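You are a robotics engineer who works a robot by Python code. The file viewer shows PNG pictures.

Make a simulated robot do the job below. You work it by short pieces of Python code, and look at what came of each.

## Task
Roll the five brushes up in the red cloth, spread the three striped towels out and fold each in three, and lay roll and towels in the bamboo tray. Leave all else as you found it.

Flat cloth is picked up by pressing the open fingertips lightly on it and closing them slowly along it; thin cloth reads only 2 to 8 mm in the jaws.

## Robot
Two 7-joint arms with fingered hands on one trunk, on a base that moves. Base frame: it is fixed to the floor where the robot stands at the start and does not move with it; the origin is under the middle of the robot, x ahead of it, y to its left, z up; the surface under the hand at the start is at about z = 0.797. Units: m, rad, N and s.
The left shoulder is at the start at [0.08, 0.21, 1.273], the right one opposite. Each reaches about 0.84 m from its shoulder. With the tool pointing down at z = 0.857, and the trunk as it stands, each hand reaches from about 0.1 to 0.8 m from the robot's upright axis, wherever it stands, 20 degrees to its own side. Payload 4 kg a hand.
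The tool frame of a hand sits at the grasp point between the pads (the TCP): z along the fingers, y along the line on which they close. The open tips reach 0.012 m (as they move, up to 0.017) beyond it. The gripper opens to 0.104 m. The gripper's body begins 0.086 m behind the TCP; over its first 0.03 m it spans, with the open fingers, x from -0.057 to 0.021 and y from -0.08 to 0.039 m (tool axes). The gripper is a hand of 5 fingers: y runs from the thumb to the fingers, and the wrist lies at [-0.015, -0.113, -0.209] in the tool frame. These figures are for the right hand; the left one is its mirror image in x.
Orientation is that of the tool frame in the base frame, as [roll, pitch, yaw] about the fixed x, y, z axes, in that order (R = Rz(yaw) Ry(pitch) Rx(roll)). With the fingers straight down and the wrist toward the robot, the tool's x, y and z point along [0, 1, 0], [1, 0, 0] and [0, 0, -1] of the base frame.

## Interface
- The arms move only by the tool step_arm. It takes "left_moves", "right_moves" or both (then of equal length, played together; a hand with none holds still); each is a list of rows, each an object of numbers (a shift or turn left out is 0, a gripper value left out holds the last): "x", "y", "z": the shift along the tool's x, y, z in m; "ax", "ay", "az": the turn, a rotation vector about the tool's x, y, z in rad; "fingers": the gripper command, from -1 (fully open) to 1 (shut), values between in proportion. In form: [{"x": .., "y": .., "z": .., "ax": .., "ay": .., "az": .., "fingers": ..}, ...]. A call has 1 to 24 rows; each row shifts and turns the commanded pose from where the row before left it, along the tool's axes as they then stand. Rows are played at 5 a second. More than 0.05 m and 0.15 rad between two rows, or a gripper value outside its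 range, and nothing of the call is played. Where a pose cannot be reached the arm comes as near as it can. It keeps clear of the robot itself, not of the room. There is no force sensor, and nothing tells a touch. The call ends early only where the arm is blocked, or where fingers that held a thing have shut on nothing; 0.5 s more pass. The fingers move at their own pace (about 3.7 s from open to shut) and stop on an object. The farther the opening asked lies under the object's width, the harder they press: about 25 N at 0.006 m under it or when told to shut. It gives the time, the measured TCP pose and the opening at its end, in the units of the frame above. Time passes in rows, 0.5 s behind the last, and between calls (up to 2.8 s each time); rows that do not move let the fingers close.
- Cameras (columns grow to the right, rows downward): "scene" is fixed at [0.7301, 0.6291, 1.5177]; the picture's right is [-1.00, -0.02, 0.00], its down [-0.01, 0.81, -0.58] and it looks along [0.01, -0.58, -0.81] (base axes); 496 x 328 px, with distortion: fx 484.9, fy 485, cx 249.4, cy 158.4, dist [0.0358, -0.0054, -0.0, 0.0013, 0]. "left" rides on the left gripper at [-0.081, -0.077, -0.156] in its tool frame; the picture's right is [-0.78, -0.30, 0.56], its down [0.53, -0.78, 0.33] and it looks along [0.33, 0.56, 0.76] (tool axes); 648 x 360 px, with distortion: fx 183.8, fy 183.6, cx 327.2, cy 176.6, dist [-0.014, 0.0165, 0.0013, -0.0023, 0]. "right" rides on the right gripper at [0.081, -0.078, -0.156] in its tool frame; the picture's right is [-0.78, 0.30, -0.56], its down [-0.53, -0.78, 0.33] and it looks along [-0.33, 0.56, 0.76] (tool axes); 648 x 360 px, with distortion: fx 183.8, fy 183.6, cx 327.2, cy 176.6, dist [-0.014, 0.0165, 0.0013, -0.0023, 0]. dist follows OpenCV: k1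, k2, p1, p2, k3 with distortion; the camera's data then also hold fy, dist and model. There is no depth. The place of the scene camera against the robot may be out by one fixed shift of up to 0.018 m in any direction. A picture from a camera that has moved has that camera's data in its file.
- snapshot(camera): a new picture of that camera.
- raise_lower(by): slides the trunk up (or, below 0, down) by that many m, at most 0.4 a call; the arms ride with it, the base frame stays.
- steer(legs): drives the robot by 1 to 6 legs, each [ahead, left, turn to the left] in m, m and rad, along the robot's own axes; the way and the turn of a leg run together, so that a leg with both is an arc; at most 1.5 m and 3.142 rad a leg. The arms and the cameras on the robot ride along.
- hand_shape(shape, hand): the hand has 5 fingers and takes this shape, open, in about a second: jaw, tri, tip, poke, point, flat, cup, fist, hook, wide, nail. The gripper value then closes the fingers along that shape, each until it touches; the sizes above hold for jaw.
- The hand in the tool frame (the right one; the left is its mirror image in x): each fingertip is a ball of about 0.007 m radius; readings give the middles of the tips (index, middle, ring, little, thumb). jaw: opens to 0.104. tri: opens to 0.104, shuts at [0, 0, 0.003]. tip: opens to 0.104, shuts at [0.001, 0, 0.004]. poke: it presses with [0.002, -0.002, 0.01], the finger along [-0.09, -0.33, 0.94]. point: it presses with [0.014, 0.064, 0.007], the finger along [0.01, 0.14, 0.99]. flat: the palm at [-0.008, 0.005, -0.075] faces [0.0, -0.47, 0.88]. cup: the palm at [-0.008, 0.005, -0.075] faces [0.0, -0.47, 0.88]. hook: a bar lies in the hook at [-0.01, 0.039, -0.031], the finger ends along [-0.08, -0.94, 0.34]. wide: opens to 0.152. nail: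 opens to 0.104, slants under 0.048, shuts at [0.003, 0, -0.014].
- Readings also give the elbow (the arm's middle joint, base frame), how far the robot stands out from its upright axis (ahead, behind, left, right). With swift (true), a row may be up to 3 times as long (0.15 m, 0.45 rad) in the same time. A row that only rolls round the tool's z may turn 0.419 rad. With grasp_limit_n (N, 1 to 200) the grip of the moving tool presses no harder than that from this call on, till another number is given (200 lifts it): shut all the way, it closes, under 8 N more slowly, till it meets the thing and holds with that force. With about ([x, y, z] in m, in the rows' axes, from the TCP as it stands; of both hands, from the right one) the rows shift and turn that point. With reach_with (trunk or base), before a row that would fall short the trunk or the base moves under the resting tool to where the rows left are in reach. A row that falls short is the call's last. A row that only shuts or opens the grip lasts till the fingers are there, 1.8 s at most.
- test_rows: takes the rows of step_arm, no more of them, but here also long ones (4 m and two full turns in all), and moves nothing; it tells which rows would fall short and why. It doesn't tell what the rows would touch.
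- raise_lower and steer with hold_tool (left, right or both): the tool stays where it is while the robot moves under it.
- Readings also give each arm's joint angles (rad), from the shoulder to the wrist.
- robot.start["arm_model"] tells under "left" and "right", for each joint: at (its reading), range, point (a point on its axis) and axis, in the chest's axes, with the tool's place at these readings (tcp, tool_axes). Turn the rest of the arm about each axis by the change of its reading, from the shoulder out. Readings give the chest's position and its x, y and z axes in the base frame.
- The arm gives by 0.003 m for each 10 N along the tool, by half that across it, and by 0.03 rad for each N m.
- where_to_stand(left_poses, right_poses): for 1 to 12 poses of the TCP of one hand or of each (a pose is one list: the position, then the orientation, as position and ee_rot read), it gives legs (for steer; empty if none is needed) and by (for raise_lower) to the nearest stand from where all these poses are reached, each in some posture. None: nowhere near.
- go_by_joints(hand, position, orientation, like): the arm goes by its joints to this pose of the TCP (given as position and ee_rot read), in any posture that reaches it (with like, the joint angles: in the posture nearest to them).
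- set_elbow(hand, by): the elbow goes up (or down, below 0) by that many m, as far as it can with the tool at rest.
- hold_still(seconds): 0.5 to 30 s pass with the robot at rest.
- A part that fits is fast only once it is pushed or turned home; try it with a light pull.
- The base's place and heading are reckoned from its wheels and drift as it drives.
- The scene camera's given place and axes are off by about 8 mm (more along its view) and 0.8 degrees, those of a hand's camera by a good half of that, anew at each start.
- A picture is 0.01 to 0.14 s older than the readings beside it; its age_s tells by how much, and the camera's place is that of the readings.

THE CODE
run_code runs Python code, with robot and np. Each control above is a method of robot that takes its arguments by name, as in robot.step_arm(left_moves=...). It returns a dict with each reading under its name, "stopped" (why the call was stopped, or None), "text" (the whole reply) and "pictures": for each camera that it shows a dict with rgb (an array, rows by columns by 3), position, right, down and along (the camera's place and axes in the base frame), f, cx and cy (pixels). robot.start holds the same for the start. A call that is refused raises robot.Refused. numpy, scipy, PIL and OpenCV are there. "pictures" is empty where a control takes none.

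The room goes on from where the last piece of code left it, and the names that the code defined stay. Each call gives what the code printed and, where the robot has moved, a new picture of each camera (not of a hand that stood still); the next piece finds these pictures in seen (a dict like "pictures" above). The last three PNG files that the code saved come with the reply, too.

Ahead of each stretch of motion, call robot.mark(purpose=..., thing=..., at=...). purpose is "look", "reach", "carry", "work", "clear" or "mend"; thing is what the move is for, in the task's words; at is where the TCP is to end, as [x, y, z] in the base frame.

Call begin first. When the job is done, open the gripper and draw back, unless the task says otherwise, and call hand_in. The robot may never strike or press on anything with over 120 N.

Request:
begin()

```text
The code runs in /workdir/runs/start0.
clock: 0.0
left_position: [0.3952, 0.2829, 1.0446]
left_ee_rot: [-3.14, 0.002, 1.572]
left_opening: 0.1038
left_shape: jaw
left_fingertips: [[-0.006, 0.0582, 0.0027], [0.0115, 0.0595, 0.0038], [0.0279, 0.0597, -0.0005], [0.0435, 0.0573, -0.0195], [0.0, -0.0588, 0.0025]]
left_joint angles: [1.4, 0.721, -1.168, 2.264, 0.712, -1.716, 0.323]
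left_elbow: [0.095, 0.402, 1.043]
right_position: [0.4923, -0.0604, 0.9437]
right_ee_rot: [-3.142, 0.0, 1.569]
right_opening: 0.1038
right_shape: jaw
right_fingertips: [[0.006, 0.0585, 0.0027], [-0.0116, 0.0591, 0.004], [-0.0284, 0.0592, 0.0001], [-0.0426, 0.0577, -0.0187], [0.0005, -0.0596, 0.002]]
right_joint angles: [-0.063, 0.356, -0.442, 1.78, -0.157, -1.531, 0.485]
right_elbow: [0.168, -0.213, 0.986]
trunk travel left (down, up): [-0.648, 0.192]
robot x, y, heading: [-0.0013, -0.0029, 0.002]
stands out: [0.57, 0.27, 0.48, 0.28]
chest position: [0.0024, 0.0011, 1.2733]
chest axes: [[1.0, 0.0, -0.0019], [0.0, 1.0, -0.0008], [0.0019, 0.0008, 1.0]]
at 0 s; pictures: scene, right, left
```

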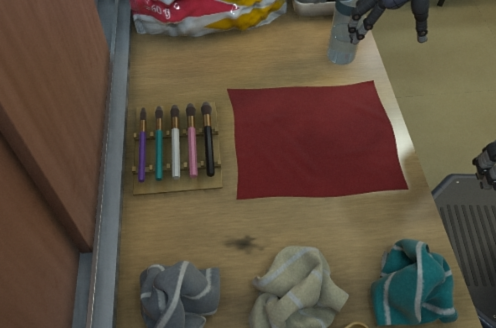

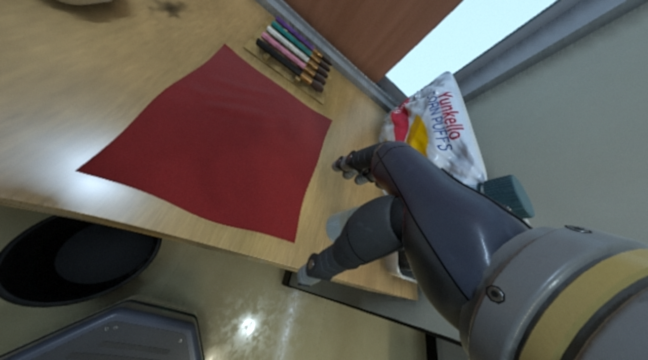

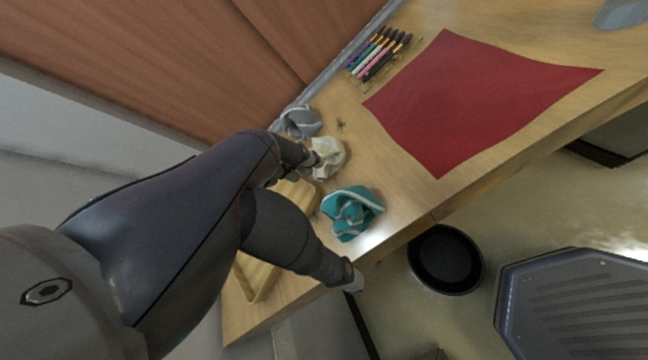

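```python
import numpy as np, cv2, json
from PIL import Image
print(robot.start.keys())
for k,v in robot.start.items():
    if k not in('pictures','text'): print(k, v)
for k,p in robot.start['pictures'].items():
    print(k,{a:b for a,b in p.items() if a!='rgb'})
def save(p,name,s=3,crop=None):
    im=p['rgb'] if isinstance(p,dict) else p
    if crop: im=im[crop[1]:crop[3],crop[0]:crop[2]]
    Image.fromarray(im).resize((im.shape[1]*s,im.shape[0]*s),Image.BICUBIC).save(name)
P0=robot.start['pictures']
save(P0['scene'],'scene.png',3);save(P0['left'],'left.png',3);save(P0['right'],'right.png',3)
```

```text
dict_keys(['stopped', 'text', 'clock', 'left_position', 'left_ee_rot', 'left_opening', 'left_shape', 'left_fingertips', 'left_joint angles', 'left_elbow', 'right_position', 'right_ee_rot', 'right_opening', 'right_shape', 'right_fingertips', 'right_joint angles', 'right_elbow', 'trunk travel left (down, up)', 'robot x, y, heading', 'stands out', 'chest position', 'chest axes', 'pictures', 'arm_model'])
stopped None
clock 0.0
left_position [0.3952, 0.2829, 1.0446]
left_ee_rot [-3.14, 0.002, 1.572]
left_opening 0.1038
left_shape jaw
left_fingertips [[-0.006, 0.0582, 0.0027], [0.0115, 0.0595, 0.0038], [0.0279, 0.0597, -0.0005], [0.0435, 0.0573, -0.0195], [0.0, -0.0588, 0.0025]]
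left_joint angles [1.4, 0.721, -1.168, 2.264, 0.712, -1.716, 0.323]
left_elbow [0.095, 0.402, 1.043]
right_position [0.4923, -0.0604, 0.9437]
right_ee_rot [-3.142, 0.0, 1.569]
right_opening 0.1038
right_shape jaw
right_fingertips [[0.006, 0.0585, 0.0027], [-0.0116, 0.0591, 0.004], [-0.0284, 0.0592, 0.0001], [-0.0426, 0.0577, -0.0187], [0.0005, -0.0596, 0.002]]
right_joint angles [-0.063, 0.356, -0.442, 1.78, -0.157, -1.531, 0.485]
right_elbow [0.168, -0.213, 0.986]
trunk travel left (down, up) [-0.648, 0.192]
robot x, y, heading [-0.0013, -0.0029, 0.002]
stands out [0.57, 0.27, 0.48, 0.28]
chest position [0.0024, 0.0011, 1.2733]
chest axes [[1.0, 0.0, -0.0019], [0.0, 1.0, -0.0008], [0.0019, 0.0008, 1.0]]
arm_model {'left': {'at': [1.39975, 0.72065, -1.1671, 2.26422, 0.71175, -1.71514, 0.32306], 'range': [[-1.8675, 1.8675], [-1.15192, 2.16421], [-2.56563, 2.56563], [0.03491, 2.56563], [-2.86234, 2.86234], [-2.00713, 2.00713], [-3.00197, 3.00197]], 'point': [[0.0774, 0.2089, 0.0704], [0.0776, 0.2089, 0.0004], [0.0878, 0.2675, -0.0671], [0.0926, 0.4015, -0.23], [0.1422, 0.3597, -0.1565], [0.2773, 0.2959, -0.0176], [0.3196, 0.296, -0.0734]], 'axis': [[-0.0019, -0.0008, 1.0], [0.9854, -0.1702, 0.0017], [-0.1137, -0.6508, 0.7507], [0.2707, -0.7473, -0.6069], [-0.6625, 0.3128, -0.6807], [-0.2512, -0.9488, -0.1915], [-0.6031, -0.0013, 0.7977]], 'slides': [False, False, False, False, False, False, False], 'tcp': [0.3912, 0.2812, -0.2266], 'tool_axes': [[-0.0022, 1.0, 0.0], [1.0, 0.0022, 0.0016], [0.0016, 0.0, -1.0]]}, 'right': {'at': [-0.06213, 0.3557, -0.44174, 1.77954, -0.15795, -1.53118, 0.48538], 'range': [[-1.8675, 1.8675], [-1.15192, 2.16421], [-2.56563, 2.56563], [0.03491, 2.56563], [-2.86234, 2.86234], [-2.00713, 2.00713], [-3.00197, 3.00197]], 'point': [[0.0774, -0.2111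, 0.0701], [0.0776, -0.2111, 0.0001], [0.109, -0.209, -0.0842], [0.166, -0.2139, -0.2873], [0.2257, -0.1718, -0.2219], [0.3743, -0.0772, -0.1191], [0.4167, -0.0772, -0.1748]], 'axis': [[0.0019, 0.0008, -1.0], [0.062, -0.9981, -0.0007], [0.3494, 0.0224, -0.9367], [0.4558, -0.8775, 0.149], [0.7285, 0.464, 0.504], [0.3697, -0.8857, 0.281], [0.6051, 0.0, -0.7962]], 'slides': [False, False, False, False, False, False, False], 'tcp': [0.4887, -0.0621, -0.3278], 'tool_axes': [[0.002, 1.0, 0.0015], [1.0, -0.002, 0.0041], [0.0041, 0.0015, -1.0]]}}
scene {'position': array([0.7301, 0.6291, 1.5177]), 'right': array([-0.9999, -0.0157,  0.    ]), 'down': array([-0.0128,  0.8139, -0.5809]), 'along': array([ 0.0091, -0.5808, -0.814 ]), 'f': 484.9, 'cx': 249.4, 'cy': 158.4, 'fy': 485.0, 'dist': array([ 0.0358, -0.0054, -0.    ,  0.0013,  0.    ]), 'model': 'radial', 'age_s': 0.107}
right {'position': array([0.4148, 0.0202, 1.0996]), 'right': array([ 0.295 , -0.7762,  0.5572]), 'down': array([-0.7782, -0.5335, -0.3314]), 'along': array([ 0.5544, -0.3359, -0.7614]), 'f': 183.8, 'cx': 327.2, 'cy': 176.6, 'fy': 183.6, 'dist': array([-0.014 ,  0.0165,  0.0013, -0.0023,  0.    ]), 'model': 'radial', 'age_s': 0.021}
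left {'position': array([0.3178, 0.2015, 1.2006]), 'right': array([-0.2962, -0.7781, -0.5539]), 'down': array([-0.7791,  0.5324, -0.3313]), 'along': array([ 0.5526,  0.3334, -0.7638]), 'f': 183.8, 'cx': 327.2, 'cy': 176.6, 'fy': 183.6, 'dist': array([-0.014 ,  0.0165,  0.0013, -0.0023,  0.    ]), 'model': 'radial', 'age_s': 0.036}
at 0 s; pictures: scene.png, left.png, right.png
```

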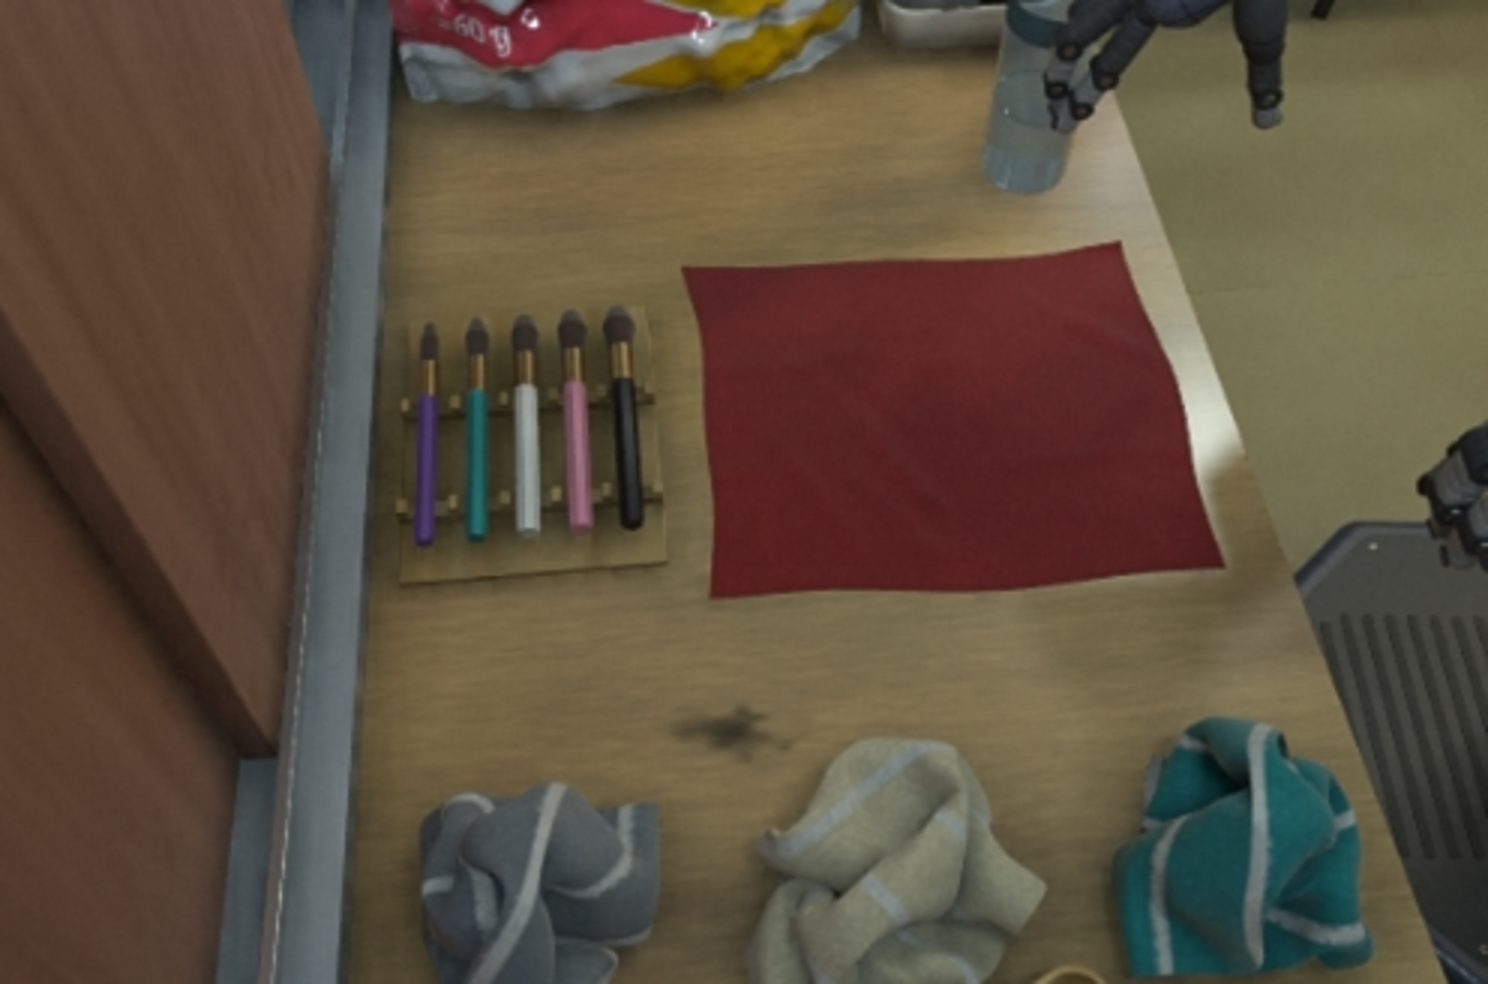

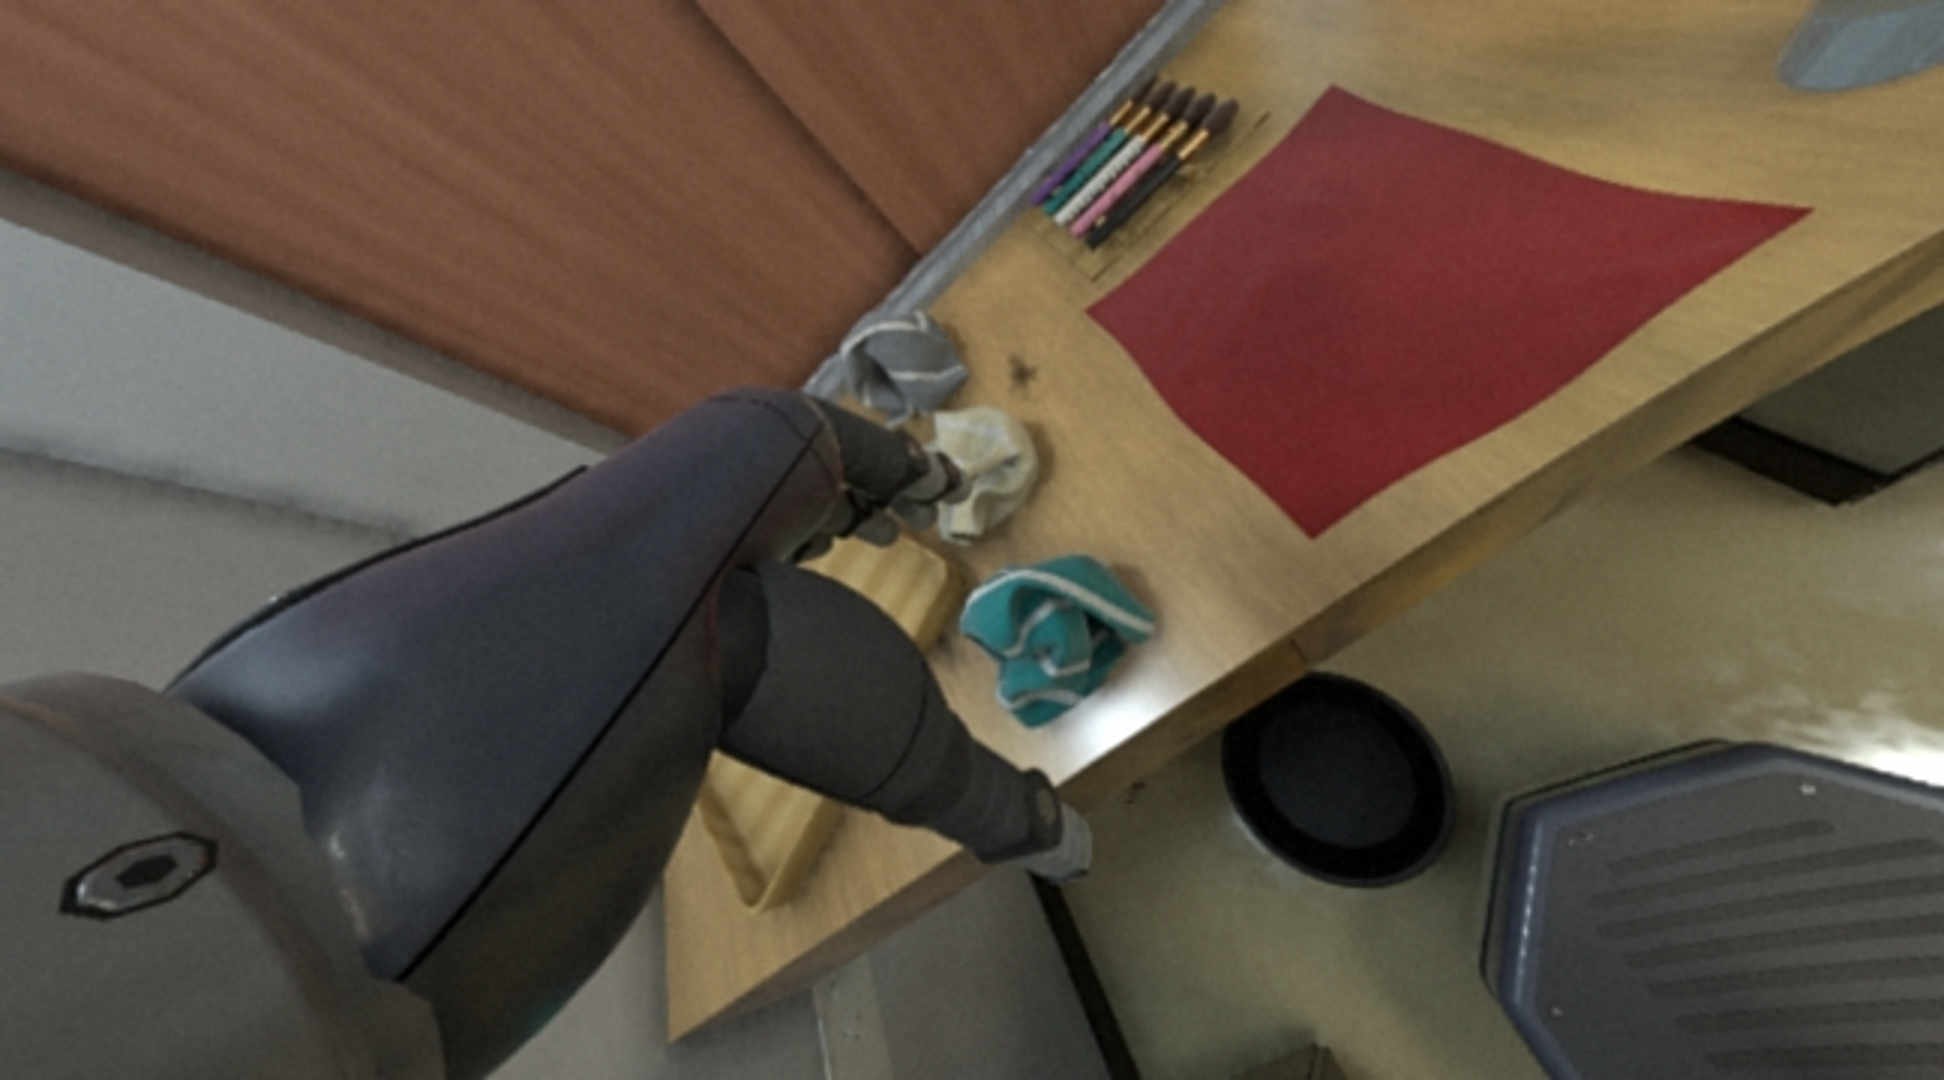

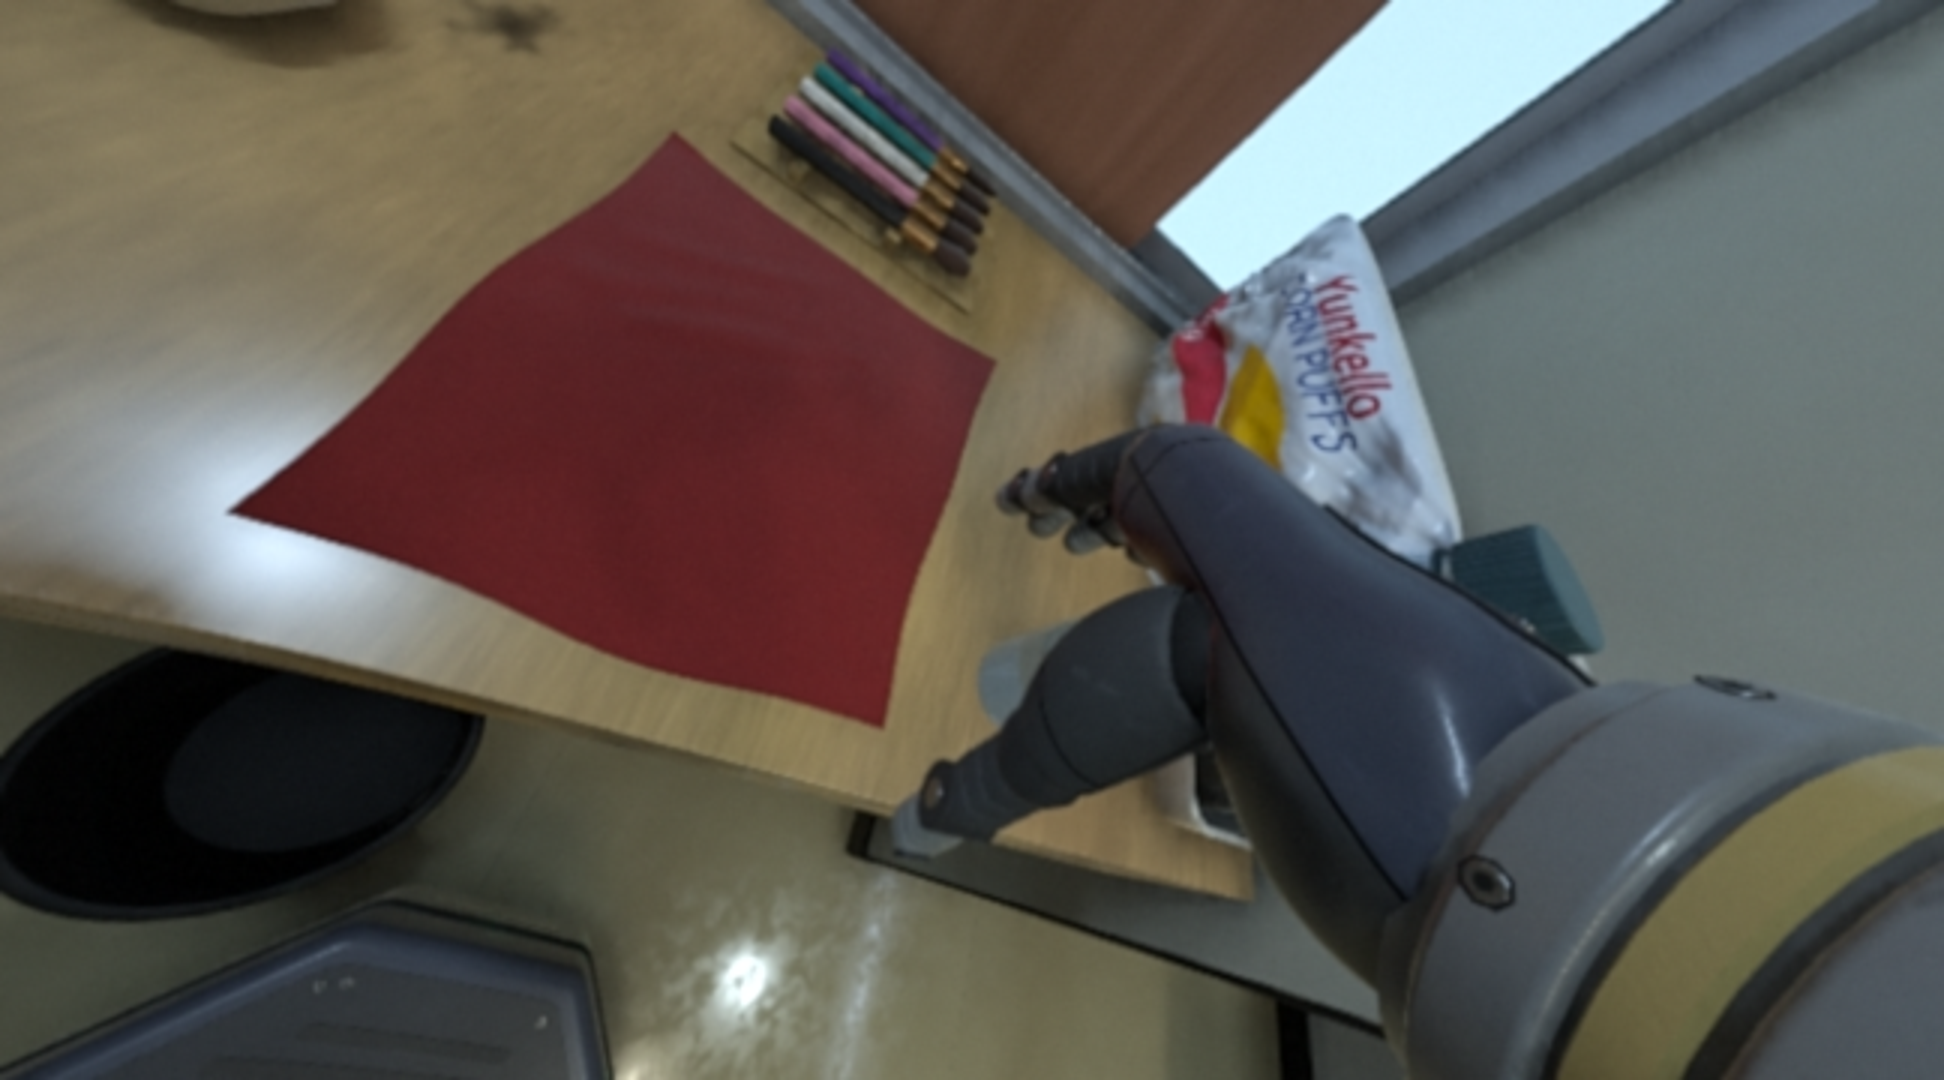

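```python
from scipy.spatial.transform import Rotation as Rot
ZT=0.797
def camRK(p):
    R=np.array([p['right'],p['down'],p['along']],float)
    u,s,vt=np.linalg.svd(R);R=u@vt
    K=np.array([[p['f'],0,p['cx']],[0,p.get('fy',p['f']),p['cy']],[0,0,1]],float)
    return R,K,np.array(p['dist'],float),np.array(p['position'],float)
def proj(p,X):
    R,K,d,c=camRK(p);X=np.asarray(X,float);sh=X.shape[:-1]
    Y=(X.reshape(-1,3)-c)@R.T
    z=np.where(Y[:,2]>1e-3,Y[:,2],np.nan)
    x=Y[:,0]/z;y=Y[:,1]/z;r2=x*x+y*y
    k=1+d[0]*r2+d[1]*r2*r2+d[4]*r2**3
    xd=x*k+2*d[2]*x*y+d[3]*(r2+2*x*x);yd=y*k+d[2]*(r2+2*y*y)+2*d[3]*x*y
    return np.stack([K[0,0]*xd+K[0,2],K[1,1]*yd+K[1,2]],-1).reshape(sh+(2,))
def ray(p,uv):
    R,K,d,c=camRK(p)
    n=cv2.undistortPointsIter(np.array(uv,float).reshape(-1,1,2),K,d,None,None,(3,100,1e-9)).reshape(-1,2)
    v=np.c_[n,np.ones(len(n))]@R
    return c,v/np.linalg.norm(v,axis=1)[:,None]
def bp(p,uv,z=ZT):
    c,v=ray(p,uv);t=(z-c[2])/v[:,2]
    X=c+v*t[:,None]
    return X[0] if np.ndim(uv)==1 else X
def tri(obs):
    A=np.zeros((3,3));b=np.zeros(3);L=[]
    for p,uv in obs:
        c,v=ray(p,uv);v=v[0];M=np.eye(3)-np.outer(v,v);A+=M;b+=M@c;L.append((c,M))
    X=np.linalg.solve(A,b)
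    return X,[round(float(np.linalg.norm(M@(X-c))),4) for c,M in L]
def ortho(p,x0,x1,y0,y1,z=ZT,res=0.001,grid=0.05,name=None):
    # image: up = +x, left=+y
    xs=np.arange(x1,x0,-res);ys=np.arange(y1,y0,-res)
    Y,X=np.meshgrid(ys,xs);uv=proj(p,np.stack([X,Y,np.full_like(X,z)],-1))
    uv=np.nan_to_num(uv,nan=-100).clip(-1000,3000).astype(np.float32)
    im=cv2.remap(p['rgb'],uv[...,0],uv[...,1],cv2.INTER_CUBIC)
    if grid:
        ov=im.copy()
        for x in np.arange(np.ceil(x0/grid)*grid,x1,grid):
            r=int(round((x1-x)/res));cv2.line(ov,(0,r),(im.shape[1],r),(255,255,255),1)
        for y in np.arange(np.ceil(y0/grid)*grid,y1,grid):
            c=int(round((y1-y)/res));cv2.line(ov,(c,0),(c,im.shape[0]),(255,255,255),1)
        im=cv2.addWeighted(im,0.78,ov,0.22,0)
        for x in np.arange(np.ceil(x0/grid)*grid,x1,grid):
            r=int(round((x1-x)/res));cv2.putText(im,'%.2f'%x,(2,r-2),0,0.42,(255,255,0),1)
        for y in np.arange(np.ceil(y0/grid)*grid,y1,grid):
            c=int(round((y1-y)/res));cv2.putText(im,'%.2f'%y,(c+2,12),0,0.42,(0,255,255),1)
    if name: Image.fromarray(im).save(name)
    return im
np.set_printoptions(precision=4,suppress=True)
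ortho(P0['scene'],0.35,1.05,-0.35,0.55,res=0.0007,name='a.png')
ortho(P0['left'],0.35,1.05,-0.45,1.0,name='b.png')
ortho(P0['right'],0.35,1.05,-0.7,0.5,name='c.png')
S=lambda u,v:((u+.5)/3-.5,(v+.5)/3-.5)
cs={'farR':((682,267),(1333,85),(996,362)),'nearR':((1120,241),(1814,209),(884,728)),'nearL':((1225,567),(1313,540),(228,512)),'farL':((711,598),(1087,313),(674,131))}
for k,(a,b,c) in cs.items():
    print(k,bp(P0['scene'],S(*a)),bp(P0['left'],S(*b)),bp(P0['right'],S(*c)),tri([(P0['scene'],S(*a)),(P0['left'],S(*b)),(P0['right'],S(*c))]))
```

```text
farR [ 0.7865 -0.0585  0.797 ] [ 0.7913 -0.0818  0.797 ] [ 0.7899 -0.0693  0.797 ] (array([ 0.7876, -0.071 ,  0.7963]), [0.0086, 0.0093, 0.0028])
nearR [ 0.4874 -0.087   0.797 ] [ 0.4825 -0.1162  0.797 ] [ 0.4838 -0.0998  0.797 ] (array([ 0.4836, -0.106 ,  0.7906]), [0.0089, 0.0121, 0.0039])
nearL [0.4613 0.1752 0.797 ] [0.4499 0.1549 0.797 ] [0.4539 0.1646 0.797 ] (array([0.4548, 0.163 , 0.7868]), [0.0052, 0.0094, 0.0059])
farL [0.7588 0.2011 0.797 ] [0.7585 0.1871 0.797 ] [0.7626 0.1965 0.797 ] (array([0.7601, 0.1938, 0.7954]), [0.0056, 0.0068, 0.0036])
at 0 s; pictures: a.png, b.png, c.png
```

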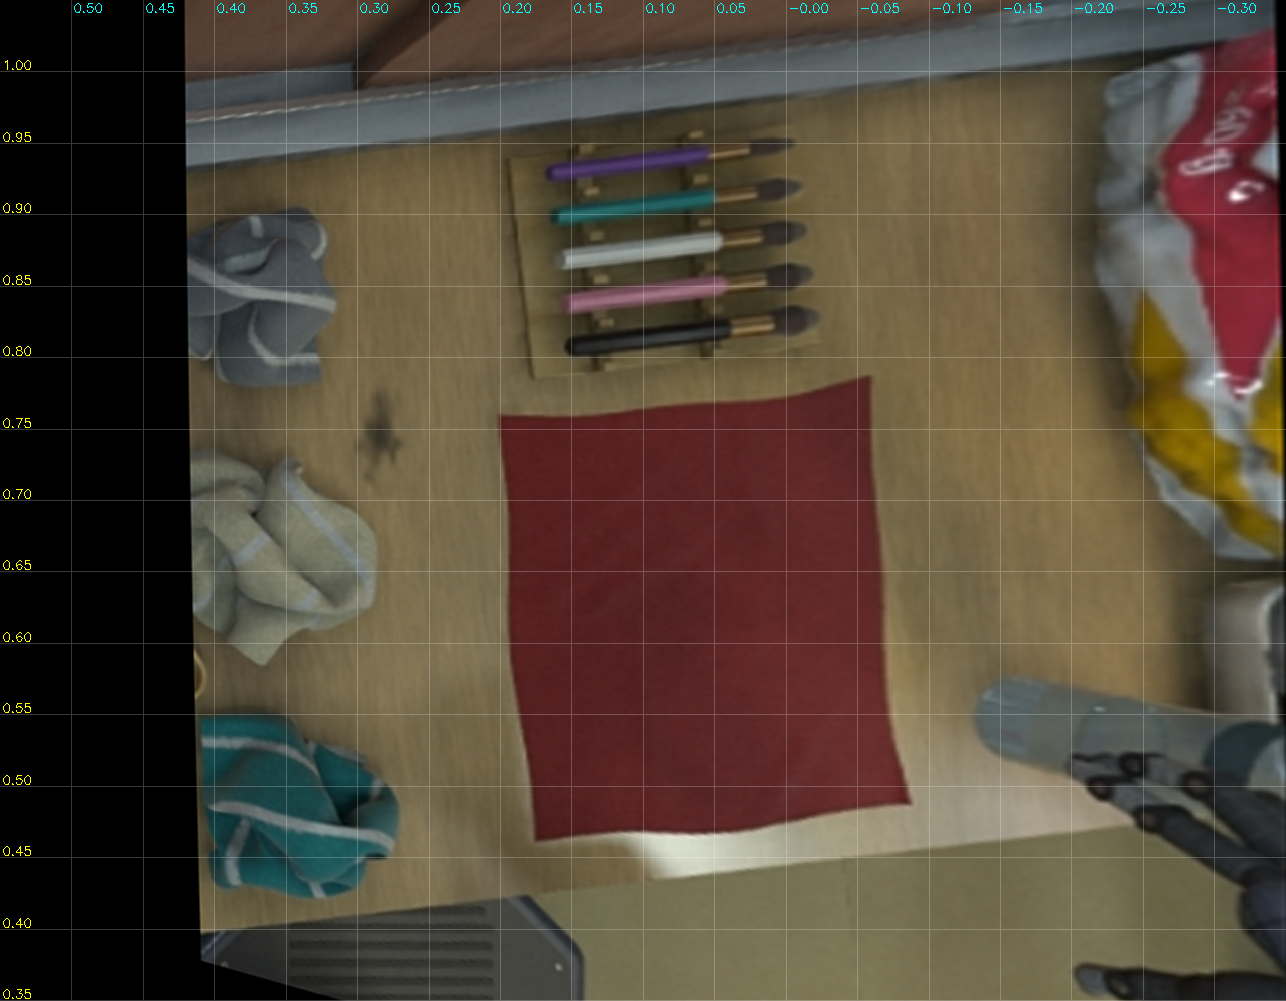

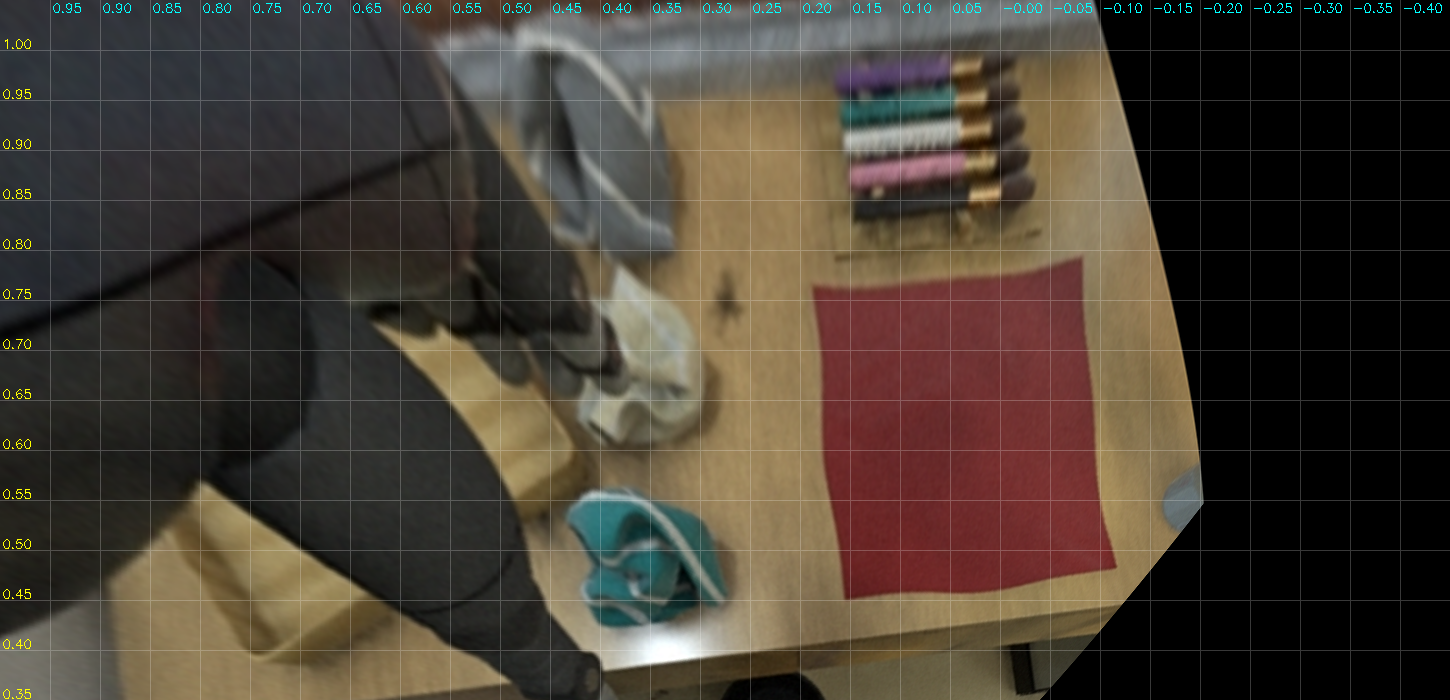

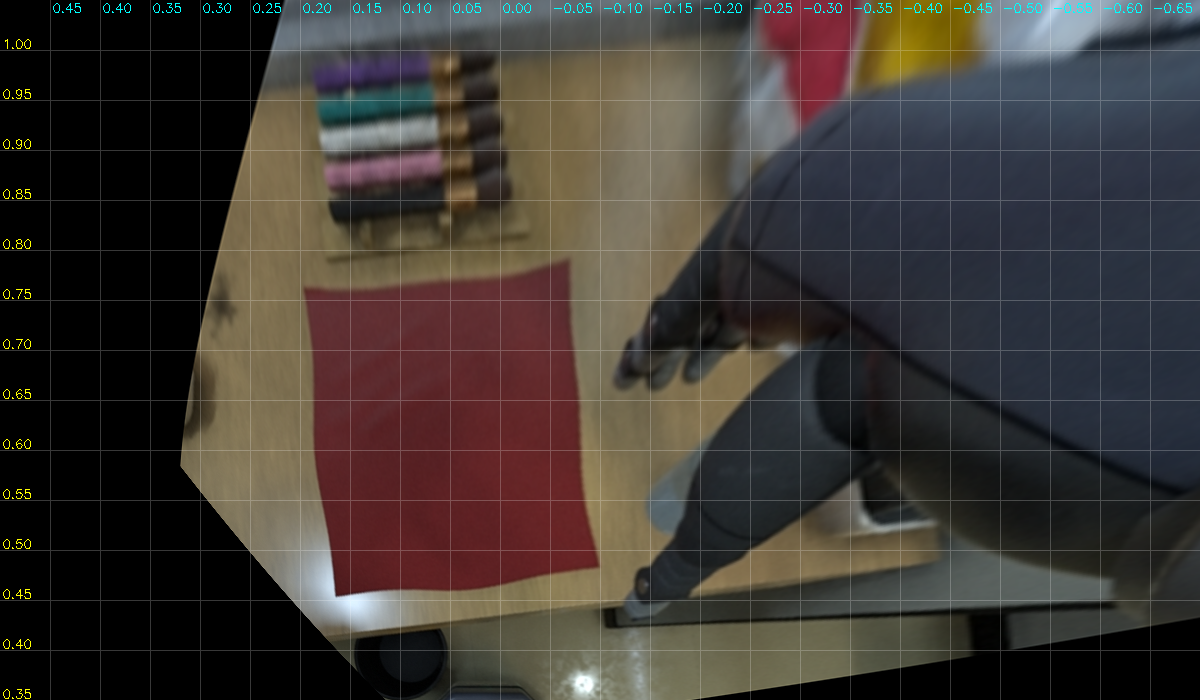

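```python
L0,R0,S0=P0['left'],P0['right'],P0['scene']
print('bin rim centre',tri([(L0,S(1337,780)),(R0,S(240,785))]))
print('bin floor centre',tri([(L0,S(1335,790)),(R0,S(300,770))]))
for z in (0.2,0.25,0.3):
    print(z,'binL',bp(L0,[S(1222,760),S(1320,672),S(1452,790),S(1360,888)],z)[:,:2].round(3).tolist())
    print(z,'binR',bp(R0,[S(484,730),S(400,835),S(250,900),S(100,920),S(0,890),S(60,700)],z)[:,:2].round(3).tolist())
print('base corner',tri([(L0,S(1720,740)),(R0,S(590,945)),(S0,S(1350,521))]))
print('base corner2',tri([(L0,S(1500,800)),(R0,S(390,900))]))
print('cabinet corner',tri([(L0,S(1840,503)),(R0,S(850,850))]))
print('black end',tri([(L0,S(1090,243)),(R0,S(772,122)),(S0,S(632,524))]))
print('purple end',tri([(L0,S(1035,200)),(R0,S(830,58)),(S0,S(425,541))]))
print('black ferrule',tri([(L0,S(1195,148)),(R0,S(920,235)),(S0,S(622,360))]))
print('bottle base',bp(S0,S(1025,165)), 'top',tri([(R0,S(1575,590)),(S0,S(1045,-60))]))
ortho(L0,-0.1,1.05,-0.6,0.9,z=0.0,res=0.0015,grid=0.1,name='a.png')
ortho(L0,-0.1,1.05,-0.6,0.9,z=0.27,res=0.0015,grid=0.1,name='b.png')
ortho(R0,-0.1,1.05,-0.6,0.9,z=0.27,res=0.0015,grid=0.1,name='c.png')
import inspect
print([m for m in dir(robot) if not m.startswith('_')])
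```

```text
bin rim centre (array([0.3227, 0.2565, 0.2108]), [0.0013, 0.0013])
bin floor centre (array([ 0.3181,  0.2848, -0.0266]), [0.0059, 0.0059])
0.2 binL [[0.404, 0.39], [0.461, 0.194], [0.27, 0.143], [0.203, 0.307]]
0.2 binR [[0.422, 0.13], [0.313, 0.126], [0.246, 0.184], [0.222, 0.251], [0.233, 0.31], [0.35, 0.395]]
0.25 binL [[0.399, 0.381], [0.453, 0.194], [0.272, 0.146], [0.209, 0.302]]
0.25 binR [[0.422, 0.124], [0.319, 0.12], [0.255, 0.175], [0.233, 0.238], [0.243, 0.294], [0.354, 0.375]]
0.3 binL [[0.395, 0.371], [0.446, 0.195], [0.275, 0.149], [0.215, 0.297]]
0.3 binR [[0.421, 0.118], [0.324, 0.115], [0.264, 0.166], [0.243, 0.225], [0.253, 0.278], [0.358, 0.354]]
base corner (array([ 0.2839, -0.0273,  0.5395]), [0.0317, 0.0467, 0.0231])
base corner2 (array([0.2434, 0.0993, 0.1075]), [0.0052, 0.0052])
cabinet corner (array([ 0.4412, -0.4558, -0.0168]), [0.0087, 0.0087])
black end (array([0.8073, 0.1558, 0.8184]), [0.0088, 0.0024, 0.0079])
purple end (array([0.9258, 0.1697, 0.818 ]), [0.0083, 0.0011, 0.0075])
black ferrule (array([0.8195, 0.0346, 0.8186]), [0.0074, 0.0038, 0.0058])
bottle base [ 0.5453 -0.1617  0.797 ] top (array([ 0.5499, -0.1407,  1.038 ]), [0.0425, 0.0425])
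['Refused', 'start']
at 0 s; pictures: a.png, b.png, c.png
```

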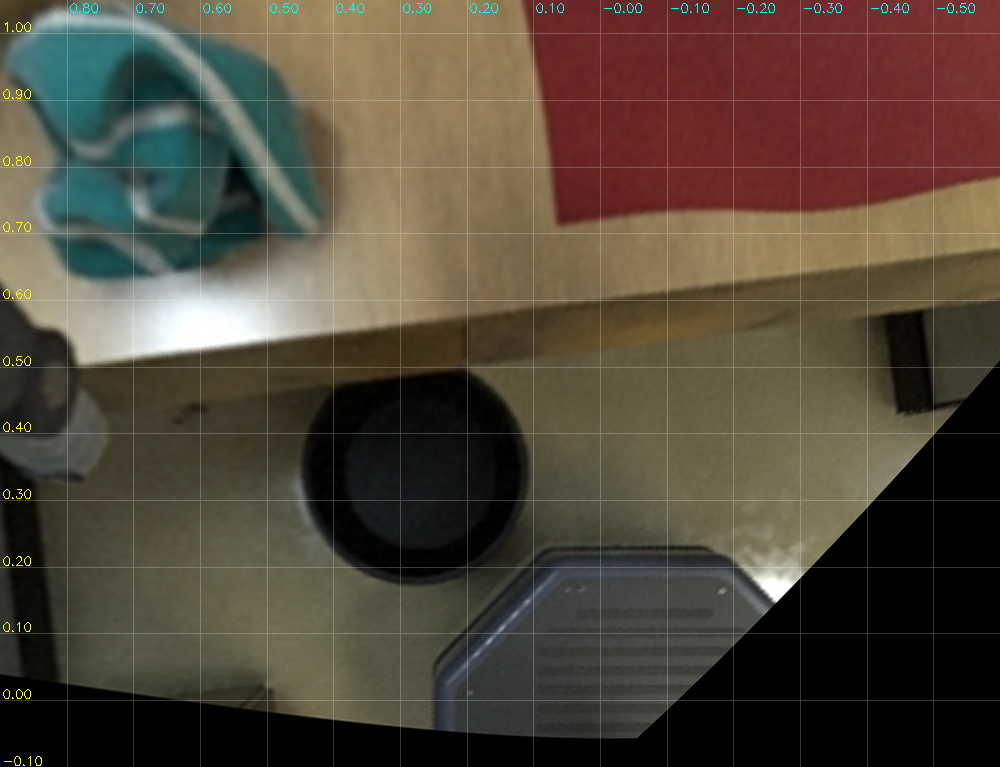

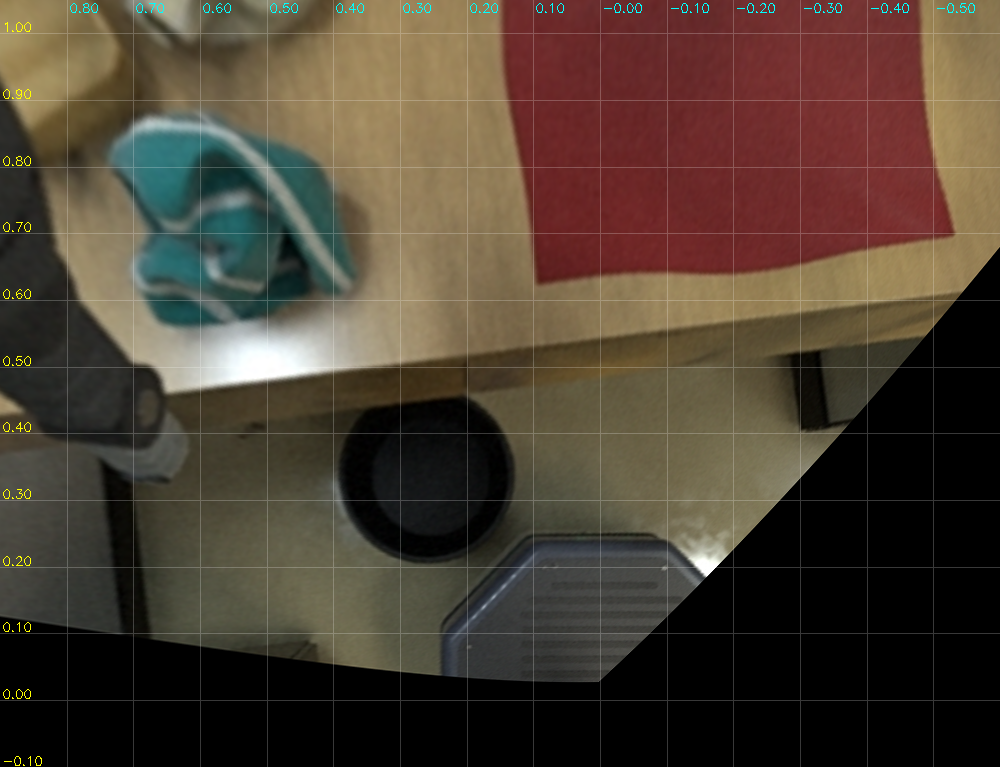

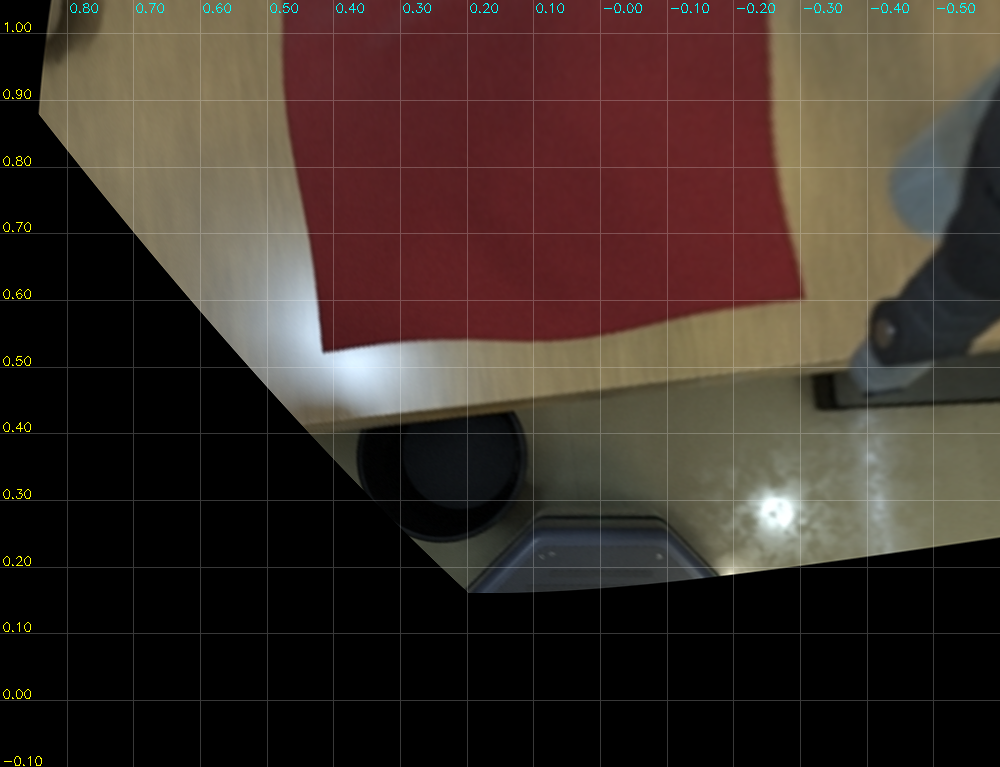

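```python
from scipy.spatial.transform import Slerp
Rdown=np.array([[0,1,0],[1,0,0],[0,0,-1]],float).T
TH=np.radians(6.5)
def ori(yaw=0,pitch=0,lean=0):
    # yaw (deg, base), pitch>0: fingers point forward, lean>0: fingers point to the left
    return (Rot.from_euler('z',yaw,degrees=True)*Rot.from_euler('y',-pitch,degrees=True)*Rot.from_euler('x',lean,degrees=True)).as_matrix()@Rdown
last=dict(robot.start)
def meas(h,r=None):
    r=r or last
    return np.array(r[h+'_position'],float),Rot.from_euler('xyz',r[h+'_ee_rot']).as_matrix()
cmd={h:meas(h) for h in('left','right')}
grip={'left':-1.,'right':-1.}
def fo(w): return float(np.clip(1-2*w/0.104,-1,1))
LOG=[]
def upd(r,sync=()):
    global last
    last={**last,**{k:v for k,v in r.items() if k!='pictures'}}
    for h in sync: cmd[h]=meas(h)
    if r.get('pictures'): LOG.append((dict(last),r['pictures']))
    return r
def status(hs=('left','right')):
    for h in hs:
        p,R=meas(h);e=Rot.from_matrix(cmd[h][1].T@R).as_rotvec()
        print(h,'p',p,'err mm',((p-cmd[h][0])*1000).round(1),'rot',np.degrees(e).round(1),'open',last[h+'_opening'],'elbow',last[h+'_elbow'],'q',last[h+'_joint angles'])
    print('t',last['clock'],'stopped',last['stopped'],'chest',last['chest position'])
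def torows(h,poses):
    p,R=cmd[h];rows=[]
    for q,Q,f in poses:
        d=R.T@(np.array(q)-p);a=Rot.from_matrix(R.T@Q).as_rotvec()
        row=dict(x=float(d[0]),y=float(d[1]),z=float(d[2]),ax=float(a[0]),ay=float(a[1]),az=float(a[2]))
        if f is not None: row['fingers']=float(f)
        rows.append(row);p,R=np.array(q,float),Q
    return rows
def seg(a,b,n,f0=None,f1=None,ease=False):
    s=Slerp([0,1],Rot.from_matrix([a[1],b[1]]));out=[]
    for i in range(1,n+1):
        t=i/n;u=t
        if ease: u=0.5*t+0.5*(3*t*t-2*t**3)
        f=None if f1 is None else (f1 if f0 is None else f0+(f1-f0)*t)
        out.append((np.array(a[0])+(np.array(b[0])-np.array(a[0]))*u,s(u).as_matrix(),f))
    return out
def need(a,b,v=0.036,w=0.11):
    return max(1,int(np.ceil(max(np.linalg.norm(np.array(a[0])-np.array(b[0]))/v,Rot.from_matrix(a[1].T@b[1]).magnitude()/w))))
def path(h,wps,start=None):
    # wps: (pos,R,opening or None,rows or None)
    a=start or cmd[h];out=[]
    for w in wps:
        w=tuple(w)+(None,)*(4-len(w))
        b=(np.array(w[0],float) if w[0] is not None else a[0],w[1] if w[1] is not None else a[1])
        out+=seg(a,b,w[3] or need(a,b),None,None if w[2] is None else fo(w[2]))
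        a=b
    return out
def smooth(h,P,k=1,start=None):
    a=start or cmd[h]
    X=np.array([a[0]]+[p[0] for p in P])
    for _ in range(k): X[1:-1]=0.25*X[:-2]+0.5*X[1:-1]+0.25*X[2:]
    return [(X[i+1],p[1],p[2]) for i,p in enumerate(P)]
def play(left=None,right=None,**kw):
    P={h:list(v) for h,v in(('left',left),('right',right)) if v}
    n=max(len(v) for v in P.values())
    for h in P: P[h]+=[(P[h][-1][0],P[h][-1][1],None)]*(n-len(P[h]))
    for i in range(0,n,24):
        args={h+'_moves':torows(h,v[i:i+24]) for h,v in P.items()}
        r=upd(robot.step_arm(**args,**kw))
        for h,v in P.items():
            e=v[i:i+24][-1];cmd[h]=(np.array(e[0],float),e[1])
        if r['stopped']:
            print('STOPPED',r['stopped']);
            for h in P: cmd[h]=meas(h)
            return r
    return r
def test(left=None,right=None):
    P={h:list(v) for h,v in(('left',left),('right',right)) if v}
    n=max(len(v) for v in P.values())
    for h in P:
        P[h]+=[(P[h][-1][0],P[h][-1][1],None)]*(n-len(P[h]))
        if n>24: P[h]=[P[h][i] for i in np.linspace(0,n-1,24).round().astype(int)]
    r=robot.test_rows(**{h+'_moves':torows(h,v) for h,v in P.items()});print(r['text'][:900]);return r
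# bottle height
c,v=ray(R0,S(1575,590));v=v[0];t=((np.array([0.545,-0.175])-c[:2])@v[:2])/(v[:2]@v[:2]);print('bottle top',c+t*v)
Pr=path('right',[((0.24,-0.16,1.10),ori(20,0))])
test(right=Pr)
o=lambda R:[float(x) for x in Rot.from_matrix(R).as_euler('xyz')]
print(robot.where_to_stand(left_poses=[[0.935,0.1,0.82]+o(ori(6,0)),[0.55,0.05,0.82]+o(ori(6,0))])['text'])
```

```text
bottle top [ 0.5417 -0.1771  1.0679]
right hand would fall short: row 6, 7, 8, 9 (row 6: joint 6 at its end (1 is at the shoulder); short by 0.016 m and 0.017 rad; no clear posture reaches the last pose from here; it does with the base -0.071 m ahead and 0.071 to the left; it does with the tool turned by [-0.175, 0.489, 0.0] rad about the base axes; with reach_with the robot looks for a place from which the rows are in reach)
right fingertips at the last pose, as now bent (base frame): [[0.291, -0.135, 1.097], [0.298, -0.151, 1.096], [0.304, -0.167, 1.1], [0.307, -0.182, 1.119], [0.183, -0.181, 1.098]]
legs: [[0.225, -0.225, 0.0], [0.0, 0.0, -0.524]]
by: -0.1
at 0 s; pictures: scene
```

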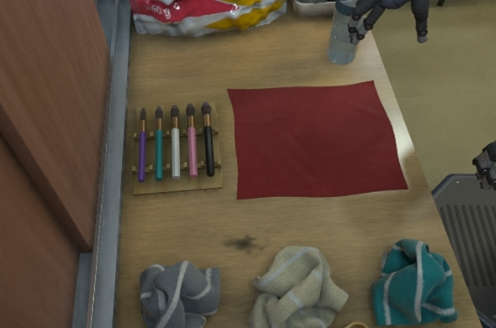

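```python
from scipy.optimize import least_squares
AM=robot.start['arm_model']
def chest(r=None):
    r=r or last
    C=np.array(r['chest axes'],float).T;u,s,vt=np.linalg.svd(C)
    return np.array(r['chest position'],float),u@vt
def fk(h,q,ch=None):
    m=AM[h];c,C=ch or chest();R=C.copy();t=c.copy();pts=[]
    for i in range(7):
        p=np.array(m['point'][i]);a=np.array(m['axis'][i]);a=a/np.linalg.norm(a)
        pts.append(R@p+t);Ri=Rot.from_rotvec(a*(q[i]-m['at'][i])).as_matrix()
        t=t+R@(p-Ri@p);R=R@Ri
    return R@np.array(m['tcp'])+t,R@np.array(m['tool_axes']).T,np.array(pts)
def ik(h,p,R,q0=None,ch=None,w=0.003):
    lo,hi=np.array(AM[h]['range']).T;q0=np.clip(np.array(q0 if q0 is not None else last[h+'_joint angles'],float),lo+.031,hi-.031)
    def f(q):
        a,A,_=fk(h,q,ch)
        return np.r_[a-p,0.3*Rot.from_matrix(R.T@A).as_rotvec(),w*(q-q0)]
    s=least_squares(f,q0,bounds=(lo+.03,hi-.03));e=f(s.x)
    return s.x,np.linalg.norm(e[:3]),np.linalg.norm(e[3:6])/0.3,fk(h,s.x,ch)[2]
print(fk('left',last['left_joint angles'])[:2])
for p,yw,pt in[((0.27,-0.17,1.0),45,15),((0.25,-0.15,1.0),60,20),((0.24,-0.15,0.98),60,10)]:
    print(p,yw,pt);test(right=path('right',[(p,ori(yw,pt))]))
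    q,e,er,pts=ik('right',np.array(p),ori(yw,pt));print(q,e,er,pts[3],pts[5])
ch=(np.array([0.172,-0.16,1.173]),np.eye(3))
for p,pt in[((0.935,0.1,0.82),0),((0.935,0.1,0.82),8),((0.55,0.05,0.82),0),((0.55,0.05,0.82),30),((0.58,0.05,0.82),-50)]:
    q,e,er,pts=ik('left',np.array(p),ori(6,pt),ch=ch);print(p,pt,q,round(e,4),round(er,3),pts[3],pts[5])
```

```text
(array([0.3929, 0.2821, 1.0455]), array([[-0.0019,  1.    , -0.0019],
       [ 1.    ,  0.0019, -0.0003],
       [-0.0003, -0.0019, -1.    ]]))
(0.27, -0.17, 1.0) 45 15
every row is in reach
right fingertips at the last pose, as now bent (base frame): [[0.305, -0.126, 1.013], [0.318, -0.138, 1.012], [0.329, -0.15, 1.016], [0.335, -0.166, 1.033], [0.229, -0.211, 0.983]]
[ 0.4274 -0.3806  0.295   2.4785  1.0501 -1.7889 -1.0544] 0.00016210756666195581 0.00046204839100493097 [-0.0352 -0.151   1.002 ] [ 0.165  -0.2963  1.1728]
(0.25, -0.15, 1.0) 60 20
every row is in reach
right fingertips at the last pose, as now bent (base frame): [[0.271, -0.1, 1.017], [0.287, -0.107, 1.017], [0.301, -0.117, 1.021], [0.31, -0.132, 1.038], [0.222, -0.198, 0.978]]
[ 0.4798 -0.339   0.2823  2.399   1.2162 -1.9685 -1.217 ] 0.00014737805326404995 0.0004209229053649502 [-0.0221 -0.1505  0.9969] [ 0.1741 -0.3117  1.1579]
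(0.24, -0.15, 0.98) 60 10
every row is in reach
right fingertips at the last pose, as now bent (base frame): [[0.263, -0.098, 0.987], [0.278, -0.105, 0.987], [0.292, -0.114, 0.99], [0.303, -0.127, 1.009], [0.21, -0.201, 0.968]]
[ 0.3225 -0.3812  0.2635  2.4549  0.9961 -1.9048 -1.1746] 0.00015468815820929082 0.00044106197197418037 [-0.0412 -0.1639  1.0021] [ 0.1791 -0.2856  1.1664]
(0.935, 0.1, 0.82) 0 [ 0.1993  1.2555 -1.0016  0.2417  0.8531 -0.752   0.1612] 0.0005 0.001 [0.5227 0.1213 1.0707] [0.8198 0.1029 1.0292]
(0.935, 0.1, 0.82) 8 [ 0.3342  1.1421 -1.0659  0.527   0.6737 -0.6786  0.3696] 0.0003 0.0 [0.498  0.1537 1.0405] [0.7924 0.1001 1.0114]
(0.55, 0.05, 0.82) 0 [ 1.6628  0.6573 -2.0596  2.2036  0.1496 -1.3358  0.7601] 0.0001 0.0 [0.2149 0.2374 0.9417] [0.4357 0.0531 1.0293]
(0.55, 0.05, 0.82) 30 [ 1.5097  0.9996 -2.5356  2.1707 -0.6685 -1.1569  1.6737] 0.0216 0.048 [0.2544 0.3105 1.0252] [0.3728 0.0414 0.9624]
(0.58, 0.05, 0.82) -50 [ 0.7174  0.8621 -1.1507  1.3823  0.9078 -1.9486  0.5705] 0.0001 0.0 [0.4056 0.2091 0.9724] [0.6651 0.074  1.0414]
at 0 s; pictures: scene
```

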